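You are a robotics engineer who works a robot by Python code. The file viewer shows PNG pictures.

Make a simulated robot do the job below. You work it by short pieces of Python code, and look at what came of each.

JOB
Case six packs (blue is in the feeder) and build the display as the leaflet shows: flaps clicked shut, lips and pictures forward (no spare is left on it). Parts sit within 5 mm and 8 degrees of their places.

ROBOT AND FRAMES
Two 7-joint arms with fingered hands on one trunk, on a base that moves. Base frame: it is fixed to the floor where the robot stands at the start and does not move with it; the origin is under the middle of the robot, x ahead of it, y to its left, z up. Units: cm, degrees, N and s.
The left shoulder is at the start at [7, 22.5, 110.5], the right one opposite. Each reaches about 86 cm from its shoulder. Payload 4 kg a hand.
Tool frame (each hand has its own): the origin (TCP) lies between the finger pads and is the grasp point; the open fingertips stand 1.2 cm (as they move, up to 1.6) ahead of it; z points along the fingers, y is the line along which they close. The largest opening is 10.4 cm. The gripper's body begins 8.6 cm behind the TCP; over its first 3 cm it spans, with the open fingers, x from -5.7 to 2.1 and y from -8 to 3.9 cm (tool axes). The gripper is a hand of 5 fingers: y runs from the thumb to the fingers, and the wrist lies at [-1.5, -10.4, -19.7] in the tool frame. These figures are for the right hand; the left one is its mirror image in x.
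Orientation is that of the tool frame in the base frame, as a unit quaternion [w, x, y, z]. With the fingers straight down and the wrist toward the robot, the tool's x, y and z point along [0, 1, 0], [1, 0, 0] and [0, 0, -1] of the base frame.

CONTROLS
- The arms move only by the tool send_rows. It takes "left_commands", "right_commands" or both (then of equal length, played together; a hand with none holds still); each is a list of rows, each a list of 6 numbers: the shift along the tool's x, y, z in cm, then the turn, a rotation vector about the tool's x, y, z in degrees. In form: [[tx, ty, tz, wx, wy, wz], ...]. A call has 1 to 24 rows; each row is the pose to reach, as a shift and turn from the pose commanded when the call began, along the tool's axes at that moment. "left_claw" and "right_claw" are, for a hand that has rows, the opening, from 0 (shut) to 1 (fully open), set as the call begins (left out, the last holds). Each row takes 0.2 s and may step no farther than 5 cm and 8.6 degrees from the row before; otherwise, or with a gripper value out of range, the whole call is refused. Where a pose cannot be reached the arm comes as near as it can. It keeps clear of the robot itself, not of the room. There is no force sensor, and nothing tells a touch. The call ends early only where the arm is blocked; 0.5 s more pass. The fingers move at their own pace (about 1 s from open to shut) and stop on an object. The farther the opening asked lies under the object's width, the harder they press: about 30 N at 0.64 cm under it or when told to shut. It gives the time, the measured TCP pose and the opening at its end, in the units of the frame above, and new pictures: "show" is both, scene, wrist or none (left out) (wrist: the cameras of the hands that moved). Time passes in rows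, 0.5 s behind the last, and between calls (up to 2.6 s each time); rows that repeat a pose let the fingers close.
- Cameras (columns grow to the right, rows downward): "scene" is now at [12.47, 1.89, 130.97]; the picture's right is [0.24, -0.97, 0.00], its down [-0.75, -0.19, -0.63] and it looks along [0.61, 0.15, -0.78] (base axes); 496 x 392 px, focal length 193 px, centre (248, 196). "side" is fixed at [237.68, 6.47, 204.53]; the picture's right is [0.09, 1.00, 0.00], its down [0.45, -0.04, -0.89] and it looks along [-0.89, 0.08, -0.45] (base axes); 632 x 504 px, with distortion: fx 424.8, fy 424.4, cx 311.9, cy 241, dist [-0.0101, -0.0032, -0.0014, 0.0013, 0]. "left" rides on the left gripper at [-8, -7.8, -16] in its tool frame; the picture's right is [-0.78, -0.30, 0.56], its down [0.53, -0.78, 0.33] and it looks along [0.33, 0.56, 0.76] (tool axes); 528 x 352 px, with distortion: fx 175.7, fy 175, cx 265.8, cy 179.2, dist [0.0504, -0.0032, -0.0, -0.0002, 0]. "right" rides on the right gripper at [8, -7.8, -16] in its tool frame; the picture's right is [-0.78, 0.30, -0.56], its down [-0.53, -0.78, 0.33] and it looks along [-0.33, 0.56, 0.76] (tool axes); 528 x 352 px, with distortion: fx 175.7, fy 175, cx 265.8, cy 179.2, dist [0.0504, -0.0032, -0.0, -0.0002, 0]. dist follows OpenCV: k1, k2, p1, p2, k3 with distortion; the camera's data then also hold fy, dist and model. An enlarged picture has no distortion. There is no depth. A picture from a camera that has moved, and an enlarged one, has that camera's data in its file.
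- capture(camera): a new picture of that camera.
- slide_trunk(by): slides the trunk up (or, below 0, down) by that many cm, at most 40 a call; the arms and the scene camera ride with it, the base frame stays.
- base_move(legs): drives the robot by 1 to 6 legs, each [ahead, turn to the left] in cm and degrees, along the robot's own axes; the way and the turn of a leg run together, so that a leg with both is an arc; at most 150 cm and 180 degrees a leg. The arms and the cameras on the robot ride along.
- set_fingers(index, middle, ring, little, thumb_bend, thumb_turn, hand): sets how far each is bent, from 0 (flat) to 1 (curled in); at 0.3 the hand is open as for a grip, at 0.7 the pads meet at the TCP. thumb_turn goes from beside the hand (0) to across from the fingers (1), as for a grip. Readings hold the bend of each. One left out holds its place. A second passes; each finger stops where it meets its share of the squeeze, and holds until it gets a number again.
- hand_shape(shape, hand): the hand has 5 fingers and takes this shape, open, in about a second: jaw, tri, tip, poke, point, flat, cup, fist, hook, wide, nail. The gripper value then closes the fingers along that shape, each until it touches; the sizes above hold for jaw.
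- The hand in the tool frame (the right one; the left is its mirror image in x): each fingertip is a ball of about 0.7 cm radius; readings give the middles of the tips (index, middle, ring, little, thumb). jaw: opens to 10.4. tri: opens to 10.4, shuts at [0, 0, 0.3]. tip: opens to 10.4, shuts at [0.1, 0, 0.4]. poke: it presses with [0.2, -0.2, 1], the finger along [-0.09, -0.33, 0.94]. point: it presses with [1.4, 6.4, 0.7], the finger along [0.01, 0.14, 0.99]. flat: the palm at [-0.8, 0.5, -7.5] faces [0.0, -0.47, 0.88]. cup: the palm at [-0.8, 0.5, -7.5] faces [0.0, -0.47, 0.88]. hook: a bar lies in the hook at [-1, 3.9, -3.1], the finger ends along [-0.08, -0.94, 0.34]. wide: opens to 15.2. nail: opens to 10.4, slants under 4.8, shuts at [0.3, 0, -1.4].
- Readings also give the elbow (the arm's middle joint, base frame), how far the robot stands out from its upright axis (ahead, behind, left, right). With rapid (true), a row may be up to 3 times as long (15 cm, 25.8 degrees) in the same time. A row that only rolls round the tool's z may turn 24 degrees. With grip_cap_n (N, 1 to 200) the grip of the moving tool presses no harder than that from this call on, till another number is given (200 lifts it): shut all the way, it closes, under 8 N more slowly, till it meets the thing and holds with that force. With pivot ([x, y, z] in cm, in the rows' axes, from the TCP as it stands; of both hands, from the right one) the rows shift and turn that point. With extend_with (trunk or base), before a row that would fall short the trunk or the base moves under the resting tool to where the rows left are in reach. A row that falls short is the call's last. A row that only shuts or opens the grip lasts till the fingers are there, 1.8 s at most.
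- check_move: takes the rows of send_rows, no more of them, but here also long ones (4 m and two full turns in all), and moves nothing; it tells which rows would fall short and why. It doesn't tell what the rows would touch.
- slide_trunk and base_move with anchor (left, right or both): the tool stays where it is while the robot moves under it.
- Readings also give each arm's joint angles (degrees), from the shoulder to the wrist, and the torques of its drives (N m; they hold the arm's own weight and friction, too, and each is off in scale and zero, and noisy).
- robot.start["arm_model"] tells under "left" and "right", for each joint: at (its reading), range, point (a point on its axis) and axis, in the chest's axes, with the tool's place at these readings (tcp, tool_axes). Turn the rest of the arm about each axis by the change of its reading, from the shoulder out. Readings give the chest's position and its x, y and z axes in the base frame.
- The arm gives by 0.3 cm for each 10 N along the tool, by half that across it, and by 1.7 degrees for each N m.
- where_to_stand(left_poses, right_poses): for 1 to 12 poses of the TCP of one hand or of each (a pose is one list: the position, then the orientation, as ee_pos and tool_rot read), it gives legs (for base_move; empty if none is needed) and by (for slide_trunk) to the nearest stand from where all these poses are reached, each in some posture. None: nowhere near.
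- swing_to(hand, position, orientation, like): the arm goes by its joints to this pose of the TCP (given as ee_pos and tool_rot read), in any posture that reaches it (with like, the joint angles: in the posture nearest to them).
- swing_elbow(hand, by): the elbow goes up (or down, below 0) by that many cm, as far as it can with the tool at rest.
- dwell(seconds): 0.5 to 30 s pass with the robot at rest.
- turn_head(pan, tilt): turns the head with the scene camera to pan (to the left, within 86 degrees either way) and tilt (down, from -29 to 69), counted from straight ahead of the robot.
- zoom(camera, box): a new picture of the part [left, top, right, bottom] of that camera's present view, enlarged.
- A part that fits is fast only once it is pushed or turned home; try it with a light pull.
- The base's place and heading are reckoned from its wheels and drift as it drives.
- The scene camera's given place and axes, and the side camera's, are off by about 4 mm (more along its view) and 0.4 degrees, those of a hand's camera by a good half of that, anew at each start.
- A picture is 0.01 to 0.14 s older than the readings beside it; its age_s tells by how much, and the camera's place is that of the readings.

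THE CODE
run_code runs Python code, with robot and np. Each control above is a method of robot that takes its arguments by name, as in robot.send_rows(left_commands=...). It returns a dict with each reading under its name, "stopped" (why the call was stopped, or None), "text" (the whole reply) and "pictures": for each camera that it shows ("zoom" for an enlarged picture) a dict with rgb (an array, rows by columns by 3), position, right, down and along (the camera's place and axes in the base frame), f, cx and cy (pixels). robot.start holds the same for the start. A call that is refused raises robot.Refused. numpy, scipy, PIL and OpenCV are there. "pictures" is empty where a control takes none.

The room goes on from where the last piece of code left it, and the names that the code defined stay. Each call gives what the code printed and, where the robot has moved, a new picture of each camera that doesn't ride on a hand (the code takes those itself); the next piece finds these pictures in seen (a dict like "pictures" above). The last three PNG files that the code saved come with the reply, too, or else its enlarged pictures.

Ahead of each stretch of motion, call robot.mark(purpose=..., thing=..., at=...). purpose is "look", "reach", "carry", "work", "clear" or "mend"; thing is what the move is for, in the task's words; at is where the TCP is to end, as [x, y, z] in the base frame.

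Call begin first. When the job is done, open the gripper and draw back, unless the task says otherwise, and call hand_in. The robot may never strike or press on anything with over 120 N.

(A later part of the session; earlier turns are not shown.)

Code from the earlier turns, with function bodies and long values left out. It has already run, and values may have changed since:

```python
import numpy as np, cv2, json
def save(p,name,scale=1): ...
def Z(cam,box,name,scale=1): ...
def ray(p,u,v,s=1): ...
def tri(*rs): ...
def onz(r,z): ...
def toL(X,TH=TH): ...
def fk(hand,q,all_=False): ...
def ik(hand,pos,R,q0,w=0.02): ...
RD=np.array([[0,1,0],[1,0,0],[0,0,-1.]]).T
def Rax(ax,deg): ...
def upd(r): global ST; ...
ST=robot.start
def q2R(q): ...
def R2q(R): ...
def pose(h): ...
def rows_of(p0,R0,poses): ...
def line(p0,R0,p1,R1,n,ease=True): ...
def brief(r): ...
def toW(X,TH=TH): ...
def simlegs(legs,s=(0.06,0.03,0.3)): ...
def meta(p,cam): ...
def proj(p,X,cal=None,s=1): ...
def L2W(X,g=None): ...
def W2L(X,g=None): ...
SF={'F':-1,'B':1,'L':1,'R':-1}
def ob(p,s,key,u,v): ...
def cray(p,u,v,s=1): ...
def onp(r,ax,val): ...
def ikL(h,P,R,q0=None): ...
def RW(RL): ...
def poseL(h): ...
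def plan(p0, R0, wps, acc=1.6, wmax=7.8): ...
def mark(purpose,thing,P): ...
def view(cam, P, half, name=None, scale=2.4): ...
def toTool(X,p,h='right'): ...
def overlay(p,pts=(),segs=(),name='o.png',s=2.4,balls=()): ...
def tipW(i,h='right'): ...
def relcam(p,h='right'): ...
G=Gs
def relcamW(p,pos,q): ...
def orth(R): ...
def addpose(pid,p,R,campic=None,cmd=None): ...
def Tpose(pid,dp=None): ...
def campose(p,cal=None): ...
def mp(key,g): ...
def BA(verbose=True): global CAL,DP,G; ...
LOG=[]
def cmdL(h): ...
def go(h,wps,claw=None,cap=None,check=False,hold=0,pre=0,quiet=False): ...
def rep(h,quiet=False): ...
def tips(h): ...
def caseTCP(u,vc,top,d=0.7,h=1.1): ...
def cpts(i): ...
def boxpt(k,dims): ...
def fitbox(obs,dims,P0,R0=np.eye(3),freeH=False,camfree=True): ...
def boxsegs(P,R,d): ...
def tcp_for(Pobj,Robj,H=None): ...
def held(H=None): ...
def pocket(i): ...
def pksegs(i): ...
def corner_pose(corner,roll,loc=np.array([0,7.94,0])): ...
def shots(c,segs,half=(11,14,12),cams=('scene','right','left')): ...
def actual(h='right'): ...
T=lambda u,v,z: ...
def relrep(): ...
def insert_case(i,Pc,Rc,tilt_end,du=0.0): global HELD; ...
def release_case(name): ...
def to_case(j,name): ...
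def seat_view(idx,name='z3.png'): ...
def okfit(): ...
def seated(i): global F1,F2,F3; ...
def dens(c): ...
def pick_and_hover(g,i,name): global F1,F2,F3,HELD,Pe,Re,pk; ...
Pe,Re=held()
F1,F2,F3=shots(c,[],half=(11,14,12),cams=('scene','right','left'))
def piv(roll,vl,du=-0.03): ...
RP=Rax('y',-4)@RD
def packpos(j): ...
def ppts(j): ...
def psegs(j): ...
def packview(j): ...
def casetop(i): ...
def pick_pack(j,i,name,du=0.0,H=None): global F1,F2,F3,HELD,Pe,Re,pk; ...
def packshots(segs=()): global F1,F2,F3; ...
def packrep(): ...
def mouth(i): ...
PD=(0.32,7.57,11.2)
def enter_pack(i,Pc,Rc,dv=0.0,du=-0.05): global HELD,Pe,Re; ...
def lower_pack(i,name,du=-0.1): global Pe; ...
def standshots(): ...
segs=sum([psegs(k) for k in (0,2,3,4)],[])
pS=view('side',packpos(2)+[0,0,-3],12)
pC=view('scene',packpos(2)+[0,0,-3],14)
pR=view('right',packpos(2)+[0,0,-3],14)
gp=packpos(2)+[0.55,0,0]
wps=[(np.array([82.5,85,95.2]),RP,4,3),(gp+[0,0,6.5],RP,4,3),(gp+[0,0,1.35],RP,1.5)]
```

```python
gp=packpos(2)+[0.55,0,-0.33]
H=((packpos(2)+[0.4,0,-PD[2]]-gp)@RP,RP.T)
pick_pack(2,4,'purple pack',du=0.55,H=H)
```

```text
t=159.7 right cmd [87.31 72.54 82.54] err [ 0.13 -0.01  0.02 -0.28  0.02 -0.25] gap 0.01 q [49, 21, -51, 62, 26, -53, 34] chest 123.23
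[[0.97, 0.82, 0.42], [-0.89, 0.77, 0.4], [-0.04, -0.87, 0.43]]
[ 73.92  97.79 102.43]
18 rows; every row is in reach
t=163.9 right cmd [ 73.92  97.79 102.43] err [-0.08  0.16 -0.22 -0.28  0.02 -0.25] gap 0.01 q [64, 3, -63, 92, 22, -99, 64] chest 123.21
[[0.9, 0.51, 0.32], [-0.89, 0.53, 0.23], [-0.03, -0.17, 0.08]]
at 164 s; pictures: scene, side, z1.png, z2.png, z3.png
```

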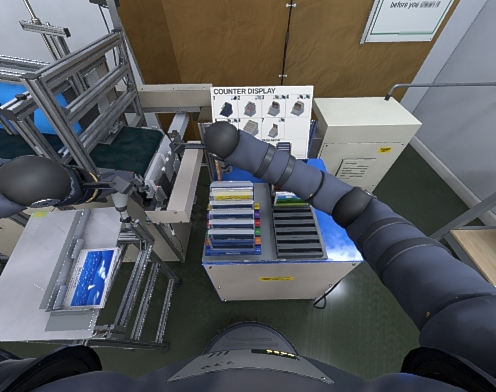

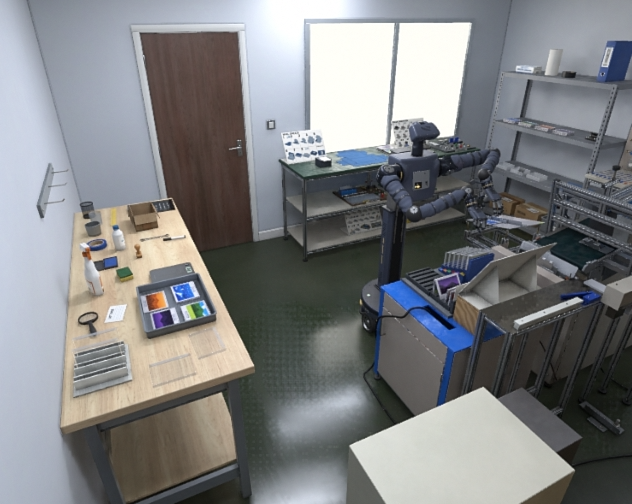

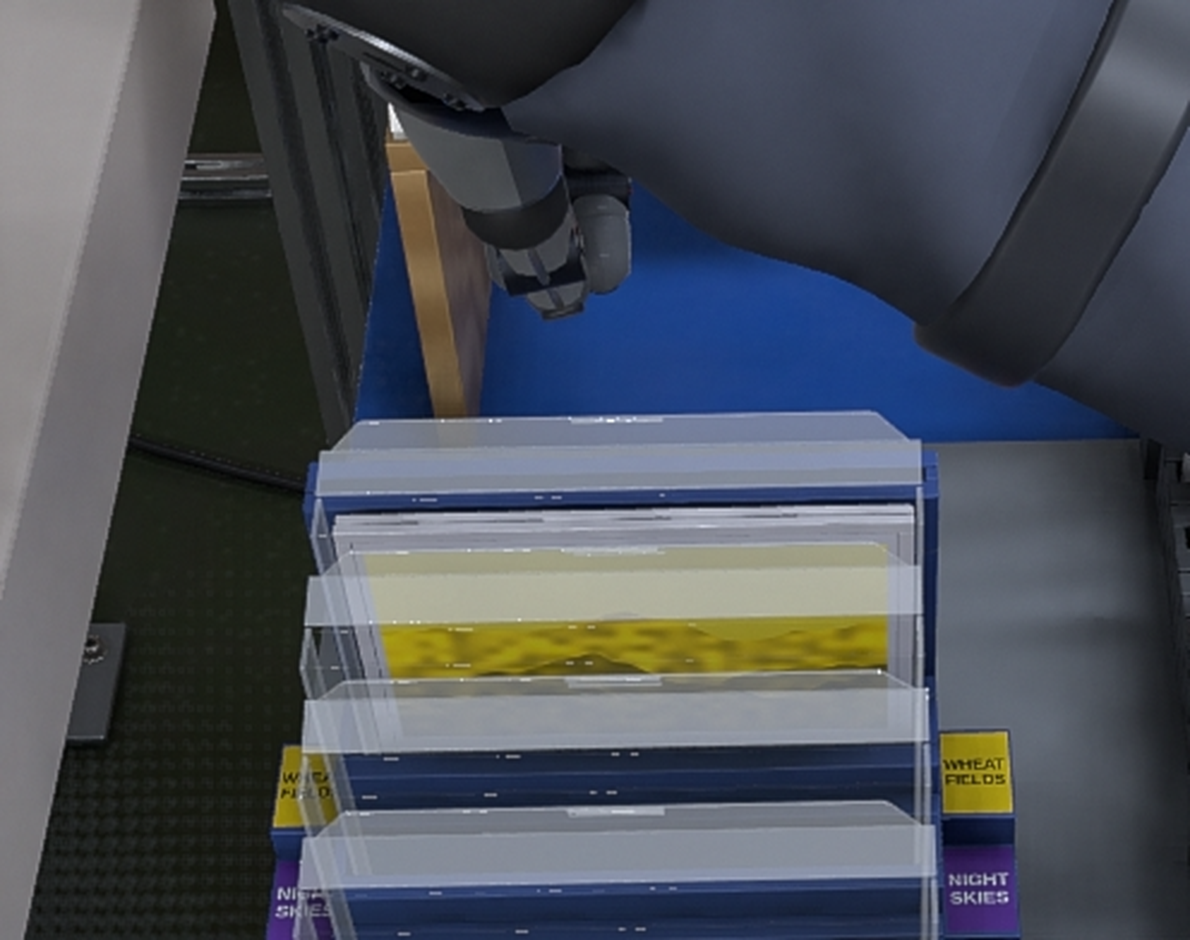

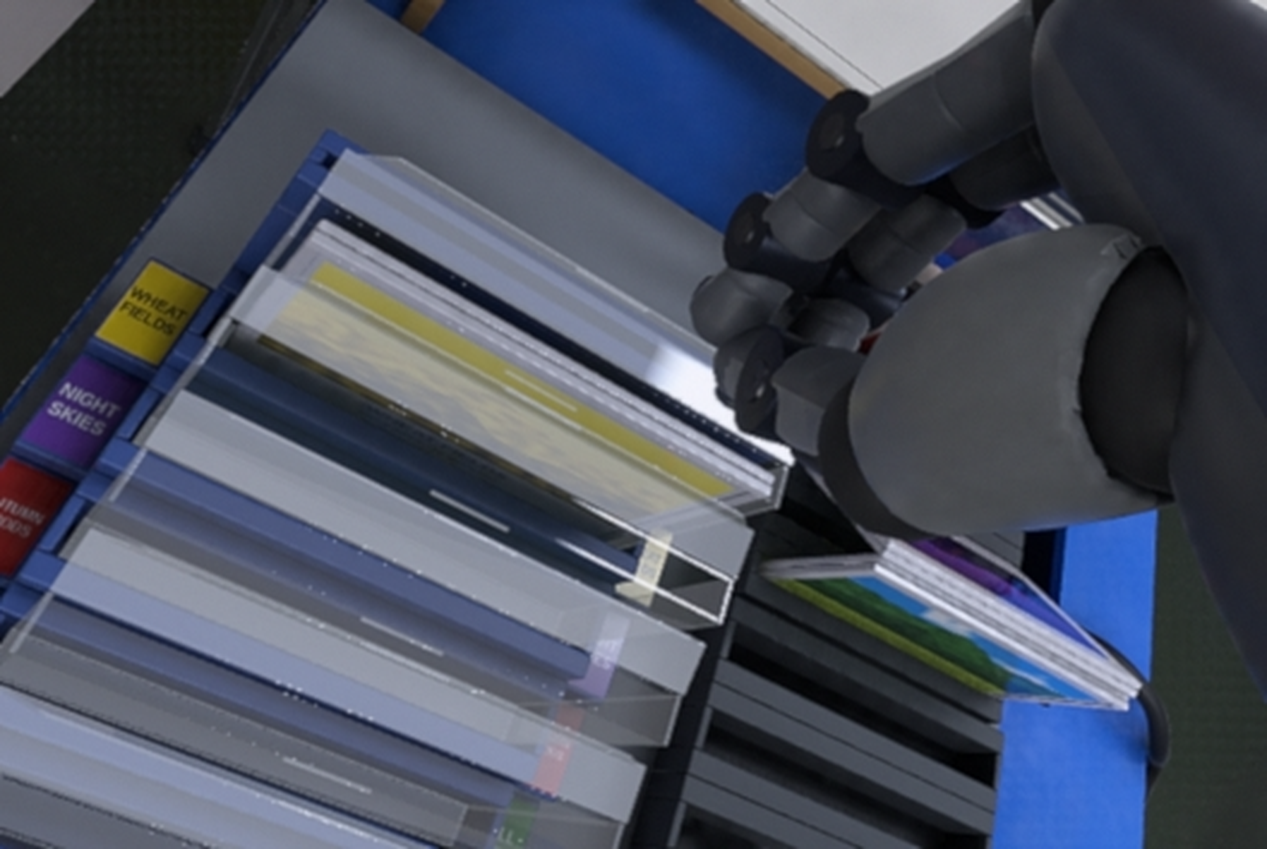

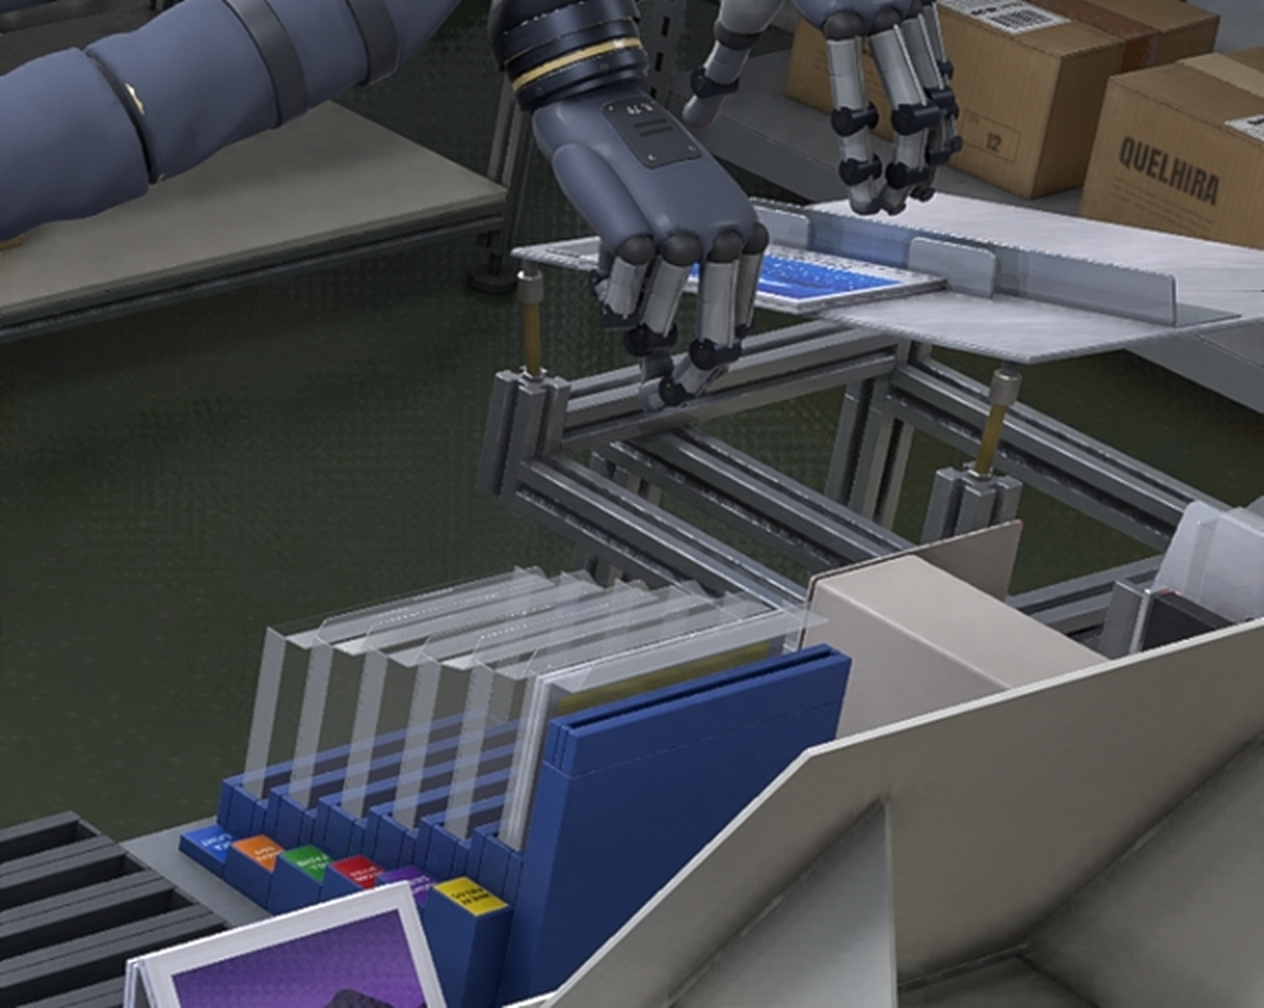

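```python
pS=view('side',packpos(1)+[0,0,-3],13,'z1.png',2)
pC=view('scene',packpos(1)+[0,0,-3],15,'z2.png')
pR=view('right',packpos(1)+[0,0,-3],14,'z3.png')
print(ST['text'] if 'text' in ST else ST.keys())
```

```text
time: 163.9
left_ee_pos: [14.98, 133.26, 104.08]
left_tool_rot: [0.0, 0.585, 0.811, 0.0]
left_finger_gap: 10.34
left_shape: jaw
left_bend: [0.3, 0.3, 0.3, 0.3, 0.3, 0.97]
left_fingertips: [[-0.62, 5.85, 0.3], [1.04, 5.86, 0.47], [2.82, 6.01, 0.0], [4.36, 5.68, -1.88], [0.02, -5.89, 0.15]]
left_joint angles: [-37.1, 101.1, 35.2, 139.6, 60.0, -63.3, 66.4]
left_joint torques: [5.97, 9.95, 5.62, -0.55, -0.86, 0.15, -0.04]
left_elbow: [-21.11, 148.57, 128.22]
right_ee_pos: [36.14, 117.22, 102.21]
right_tool_rot: [0.022, 0.576, 0.817, 0.027]
right_finger_gap: 0.01
right_shape: tri
right_bend: [0.71, 0.71, 1.0, 1.0, 0.72, 1.0]
right_fingertips: [[0.9, 0.51, 0.32], [-0.89, 0.53, 0.23], [-2.49, -0.37, -6.5], [-3.71, -0.57, -7.12], [-0.03, -0.17, 0.08]]
right_joint angles: [64.3, 2.6, -63.3, 91.5, 22.5, -98.9, 63.8]
right_joint torques: [15.71, -1.75, 5.58, 3.18, -0.95, 0.29, 0.05]
right_elbow: [26.44, 83.03, 109.59]
right joints allow a turn about the tool's z of: [80.0, -150.0]
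trunk travel left (down, up): [-72.7, 21.3]
robot x, y, heading: [-15.77, 92.43, 18.3]
stands out: [61.7, 27.0, 62.0, 30.8]
chest position: [-15.92, 92.35, 123.21]
chest axes: [[0.9488, 0.3159, -0.0002], [-0.3159, 0.9488, 0.0], [0.0001, 0.0001, 1.0]]
head pan, tilt: [0.0, 50.0]
at 164 s; pictures: z1.png, z2.png, z3.png
```

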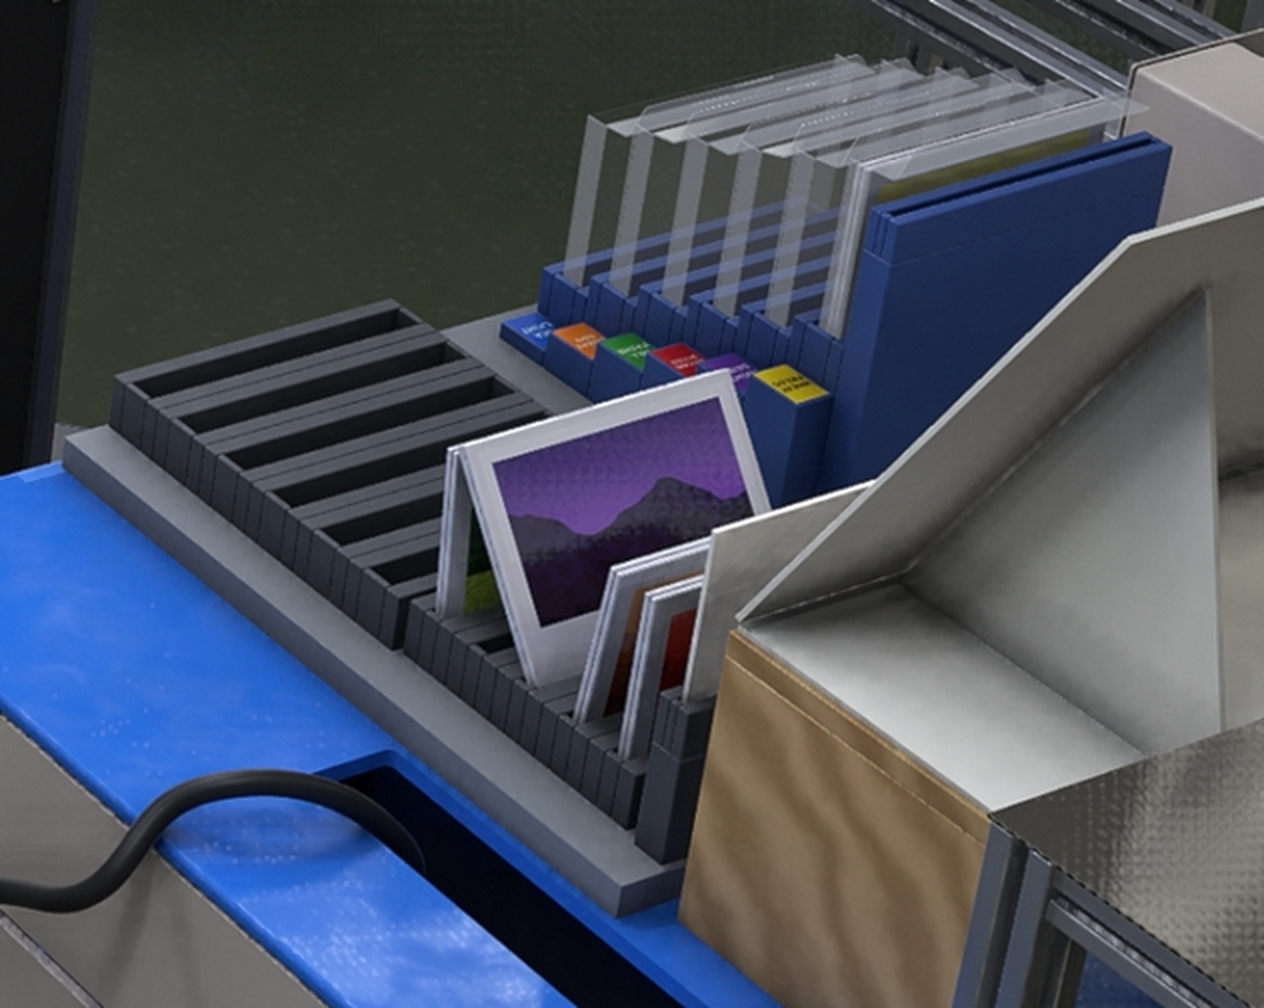

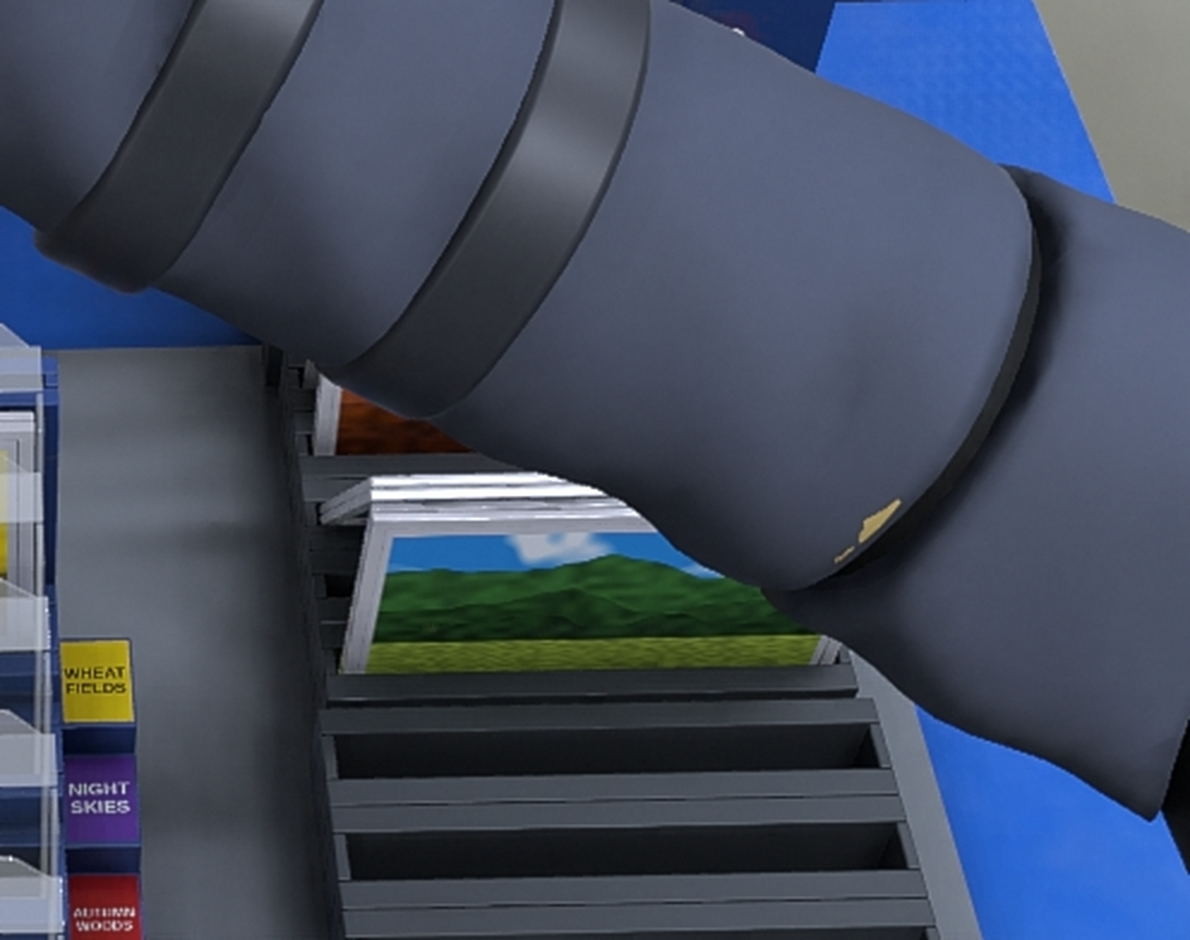

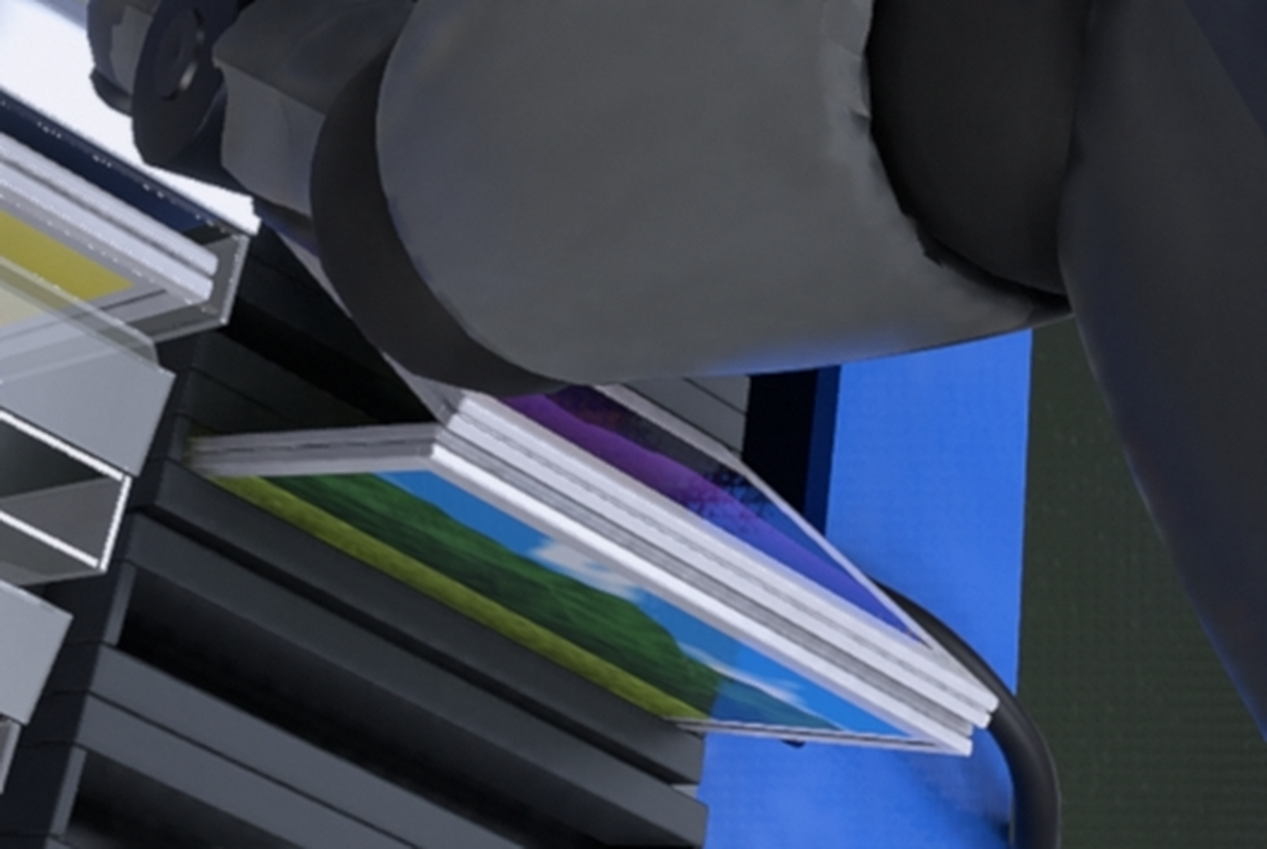

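```python
print(SF)
Pp,Rp=fitbox([(pS,2,{'tBR':(463,445),'tBL':(727,368),'bBR':(535,687)}),(pC,2.4,{'tBL':(371,477),'tFL':(371,501)}),(pR,2.4,{'tBL':(465,392),'tBR':(997,700),'tFR':(985,725)})],PD,np.array([86.7,72.5,74.]),Rax('y',-30))
for k in ['tFL','tBL','tFR','tBR','bFL','bBL','bFR','bBR']: print(k,Pp+Rp@boxpt(k,PD))
segs=boxsegs(Pp,Rp,PD)+psegs(0)+psegs(3)+psegs(4)
pS2=view('side',packpos(1)+[0,-4,-3],7); overlay(pS2,segs=segs,name='z1.png',s=2); overlay(pC,segs=segs,name='z2.png'); overlay(pR,segs=segs,name='z3.png')
print({k:round(float(v),2) for k,v in G.items()})
```

```text
{'F': -1, 'B': 1, 'L': 1, 'R': -1}
bottom [86.91 72.54 74.31] rot [ -0.3  -35.87  -0.13] H 11.2 sd [  0.12   0.07   0.08   0.26   0.75   0.2  100.  ] res [1, -1, 0, 0, 0, 1, 0, 1, 1, -1, 0, 0, 1, 0, -1, 0]
tFL [80.12 80.17 83.17]
tBL [80.64 80.17 83.54]
tFR [80.06 65.03 83.23]
tBR [80.58 65.03 83.61]
bFL [86.68 80.11 74.09]
bBL [87.2  80.11 74.47]
bFR [86.63 64.97 74.16]
bBR [87.14 64.97 74.53]
{'psi': 19.87, 'u0': 60.65, 'v0': 97.79, 'pitch': 3.31, 'rise': 1.19, 'z0': 75.31, 'hw': 8.15, 'hd': 0.79, 'zl': 72.78, 'lvi': 8.72, 'lvo': 10.7, 'lu': 1.45, 'wz': 88.82, 'wf': 79.02, 'wb': 80.6, 'ww': 8.54, 'cu0': 59.2, 'cv0': 72.55, 'cp': 3.59, 'cz': 83.35, 'chw': 7.94, 'chd': 0.67, 'fu': 2.13, 'fz': 83.52, 'pu0': 80.77, 'pp': 3.0, 'pz': 82.87, 'phw': 7.57, 'phd': 0.32, 'pv0': 72.54, 'hu': 95.98, 'hz': 88.2, 'hhw': 8.01, 'hv0': 72.58}
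at 164 s; pictures: z1.png, z2.png, z3.png
```

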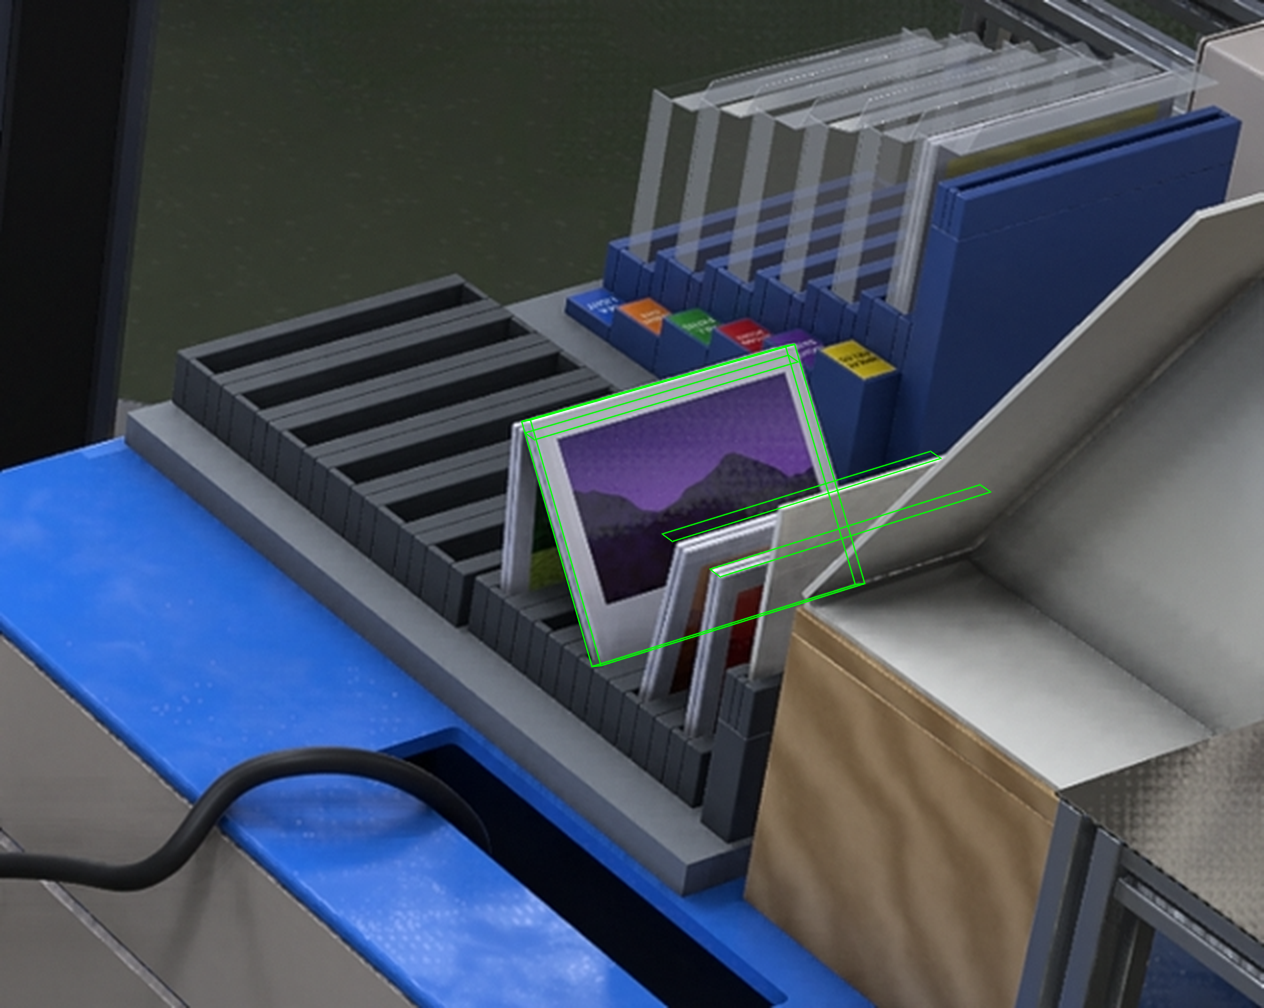

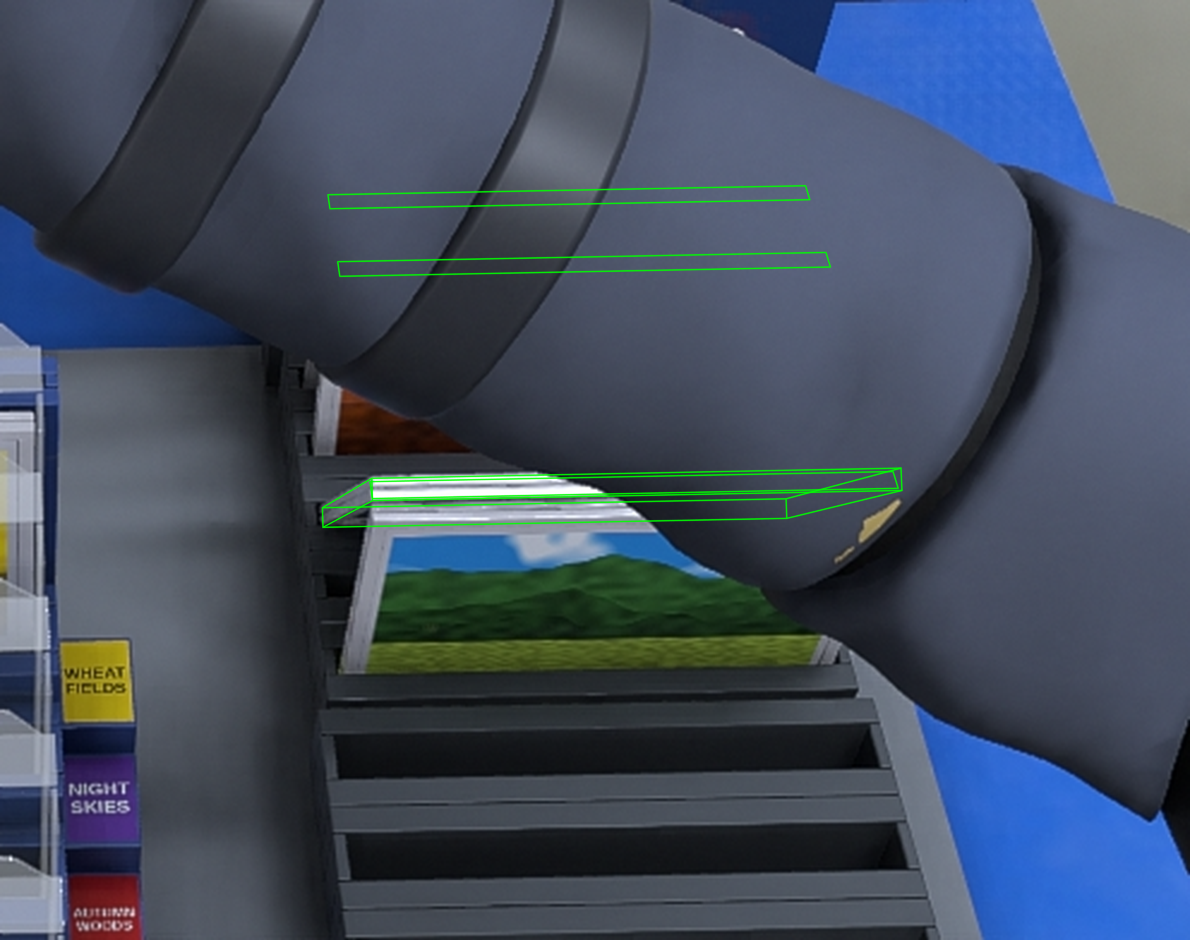

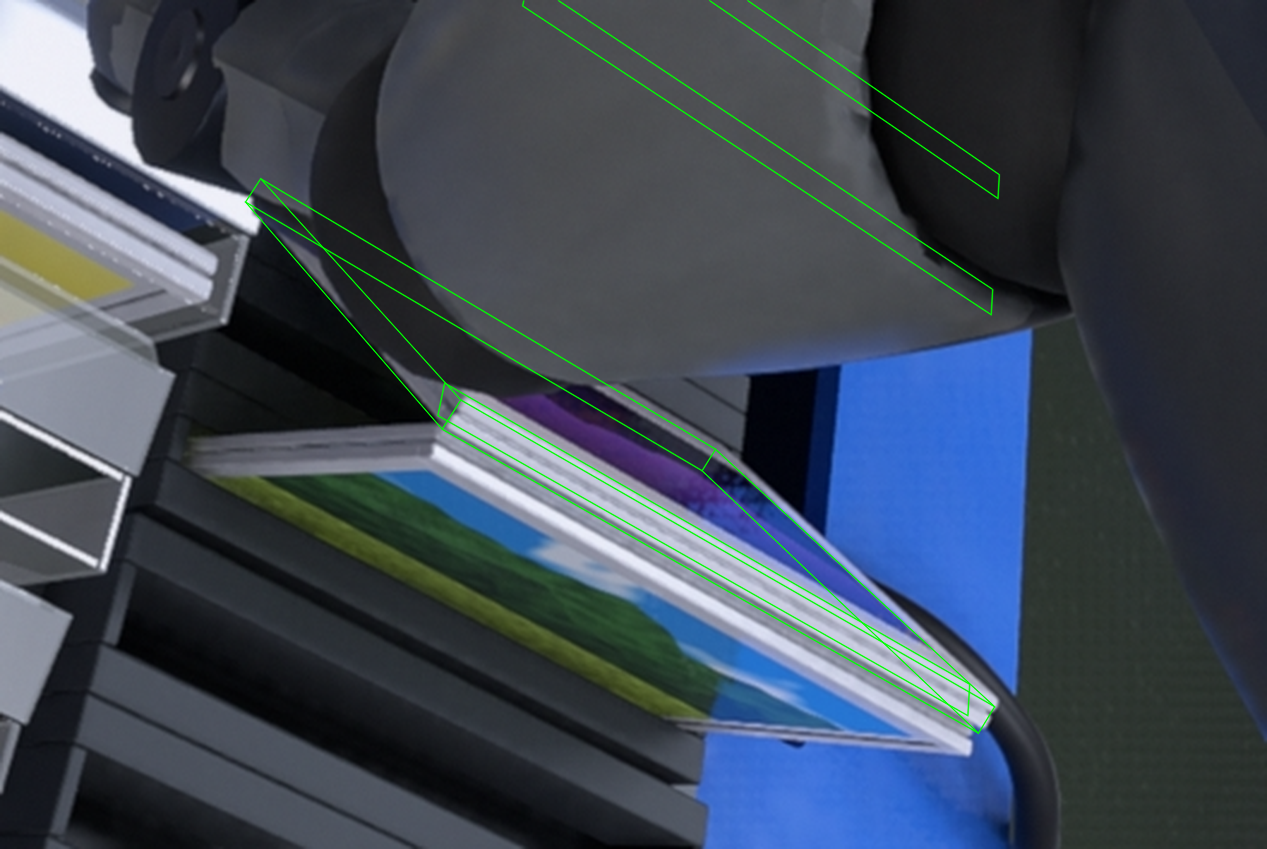

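```python
RQ=Rax('y',-14)@RD
def tcp_thumb(T,R,tl=None):
    tl=np.array(ST['right_fingertips'])[4] if tl is None else np.array(tl); return np.array(T)-R@tl
P=tcp_thumb([78.2,72.54,84.2],RQ,[0,-1.85,0.4]); print(P)
mark('mend','purple pack',P)
wps=[(np.array([77.5,82,97.]),Rax('y',-9)@RD,4,3),(P+[-0.3,0,4],RQ,3.5,3),(P,RQ,1.5)]
if go('right',wps,check=True): go('right',wps,claw=0.22)
print(tips('right')[[0,1,4]],ST['right_fingertips'])
def mshots(segs,c):
    global F1,F2,F3
    F1=view('scene',c,12); F2=view('right',c,9); F3=view('side',c,10)
    b=[(t,0.7) for t in tips('right')[[0,1,4]]]
    overlay(F1,segs=segs,balls=b,name='z1.png'); overlay(F2,segs=segs,balls=b,name='z2.png'); overlay(F3,segs=segs,balls=b,name='z3.png',s=2)
mshots(boxsegs(Pp,Rp,PD),np.array([81,72.5,82]))
```

```text
[79.9  72.54 85.04]
13 rows; every row is in reach
t=167.0 right cmd [79.9  72.54 85.04] err [ 0.08 -0.07 -0.2  -0.08  0.49  0.21] gap 2.26 q [43, 37, -60, 92, 13, -55, 58] chest 123.18
[[81.76 73.41 85.09]
 [81.71 71.62 85.1 ]
 [78.16 72.56 84.32]] [[0.87, 1.82, 0.4], [-0.92, 1.77, 0.38], [-2.47, -0.77, -5.5], [-3.62, -0.87, -6.2], [0.02, -1.86, 0.27]]
at 167 s; pictures: scene, side, z1.png, z2.png, z3.png
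```

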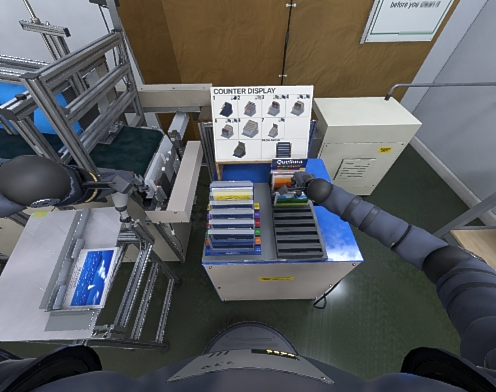

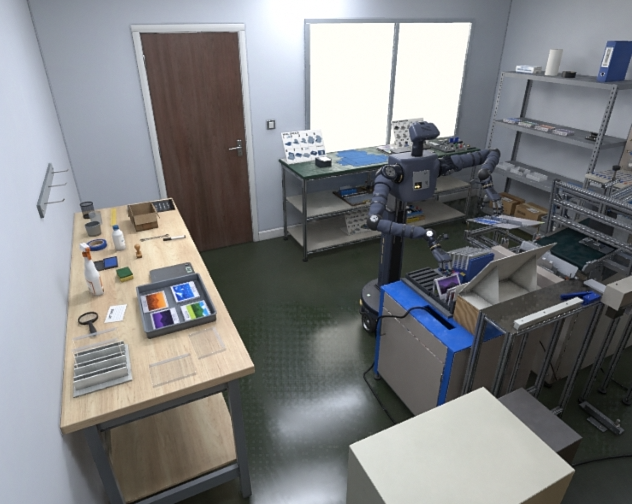

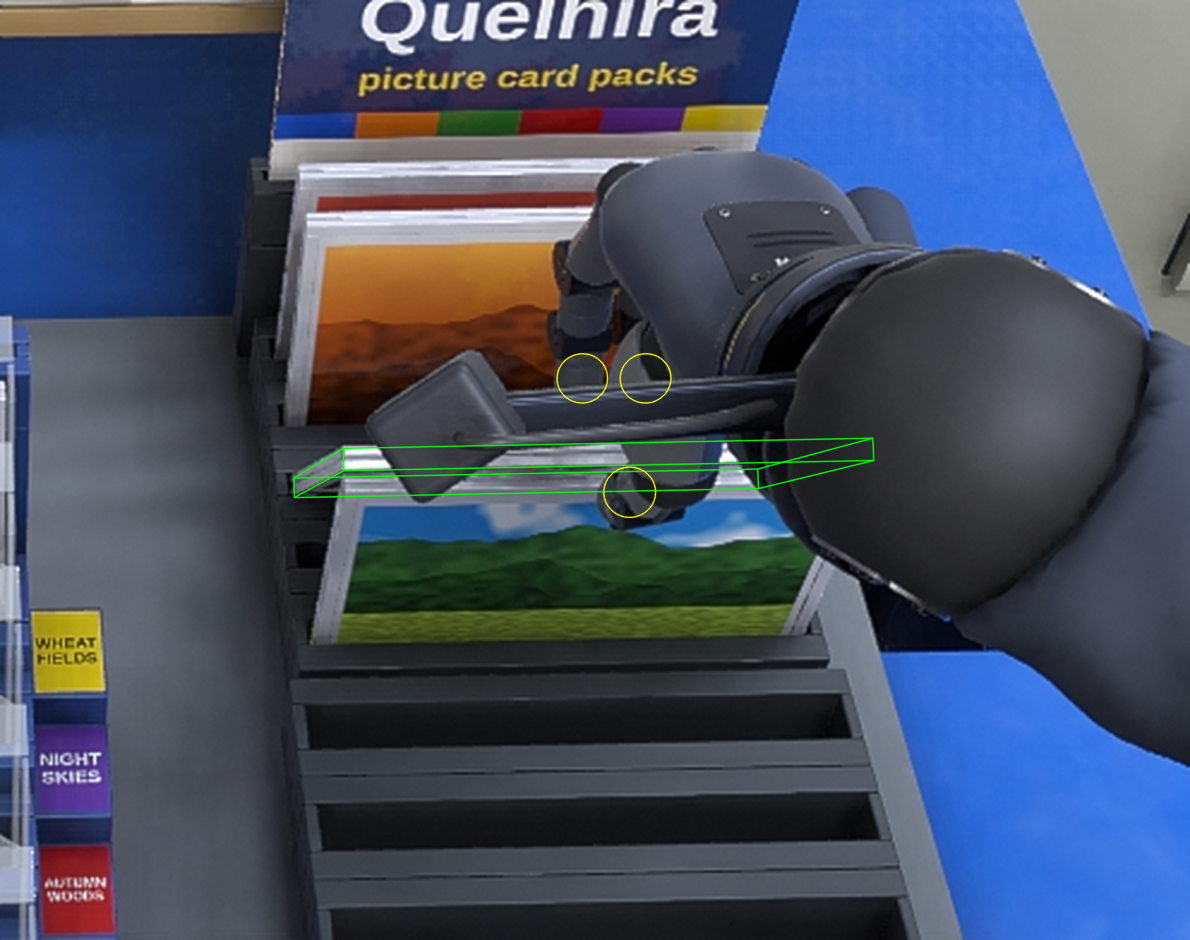

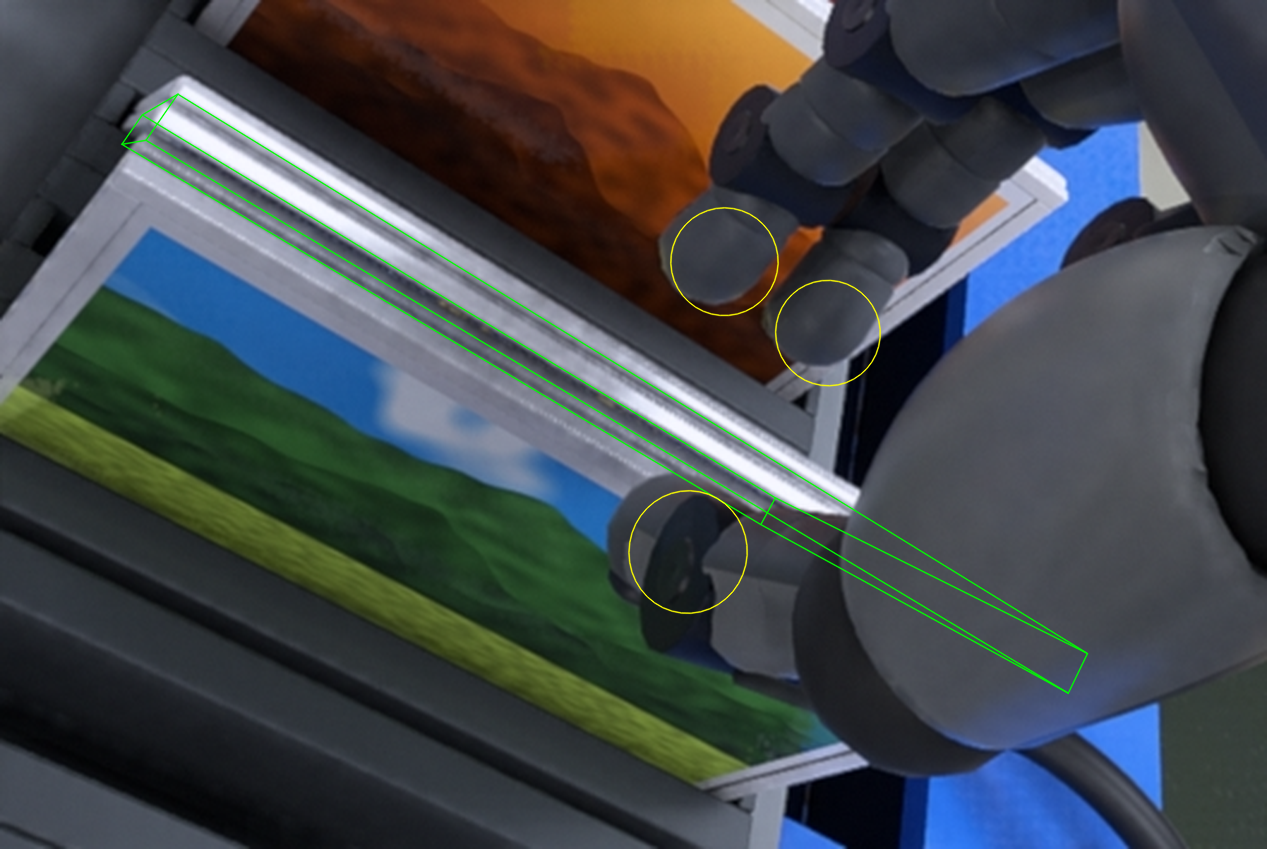

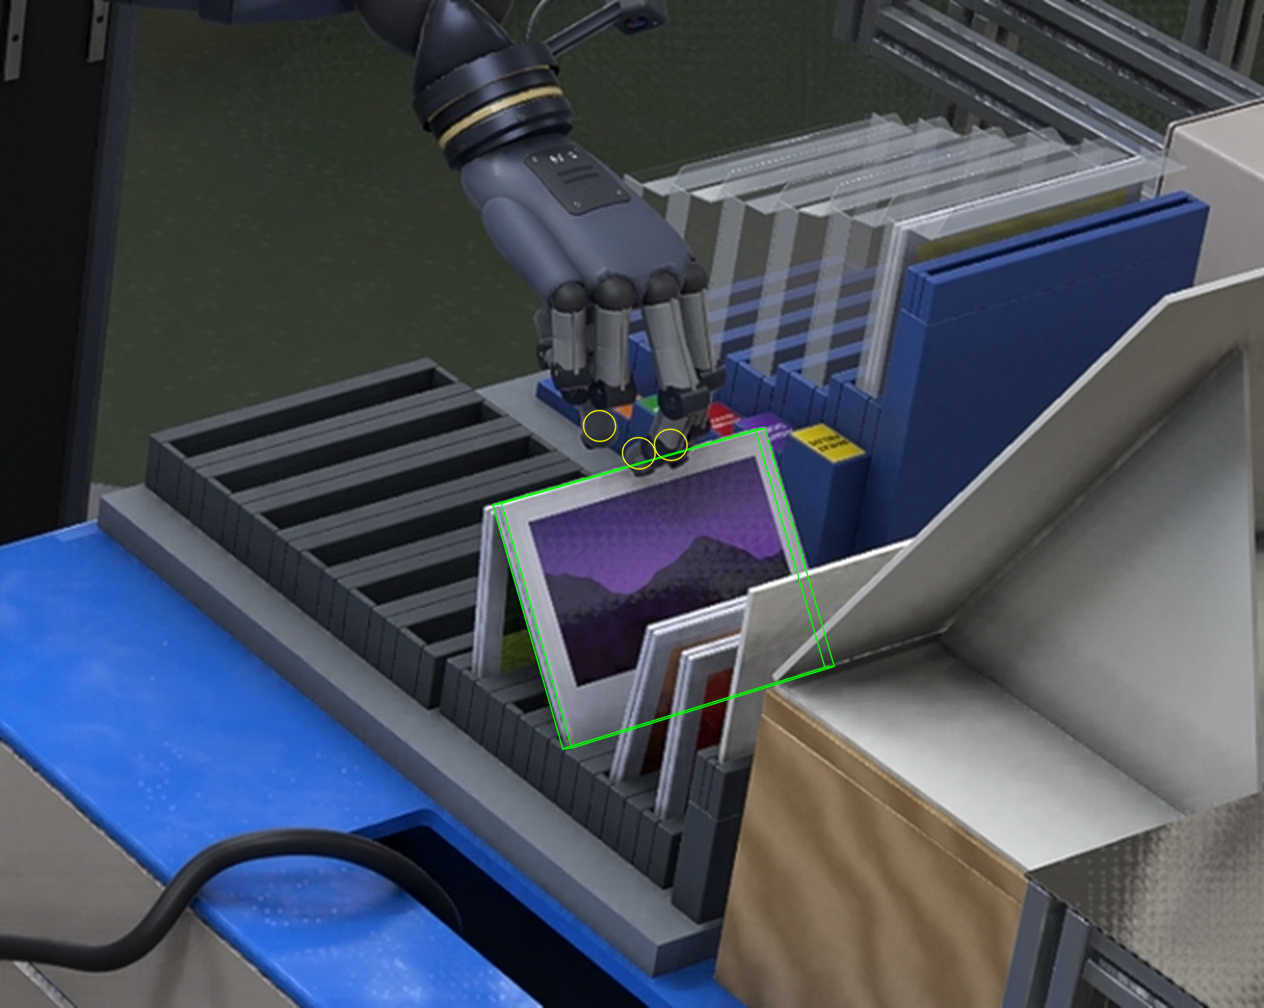

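```python
p0,R0=cmdL('right'); T0=tips('right')[4]
path=[(78.6,82.85,0.7,0.3),(80.05,82.9,0.45,0.15),(80.35,83.6,0.35,0.15),(81.4,83.85,0.5,0.3),(83.0,83.75,0.6,0)]
wps=[(p0+[u-T0[0],0,z-T0[2]],R0,s,b) for u,z,s,b in path]
mark('mend','purple pack',wps[-1][0])
go('right',wps)
print(tips('right')[[0,1,4]],ST['right_fingertips'])
mshots([],np.array([83,72.5,82]))
```

```text
t=170.0 right cmd [84.74 72.54 84.46] err [-0.47  0.23  0.33  0.01  0.97  0.13] gap 2.62 q [48, 32, -61, 79, 17, -50, 53] chest 123.19
[[86.6  73.41 84.51]
 [86.55 71.62 84.52]
 [81.91 72.45 83.38]] [[0.87, 1.82, 0.4], [-0.92, 1.77, 0.38], [-2.47, -0.77, -5.5], [-3.62, -0.87, -6.2], [-0.09, -3.01, 0.36]]
at 170 s; pictures: scene, side, z1.png, z2.png, z3.png
```

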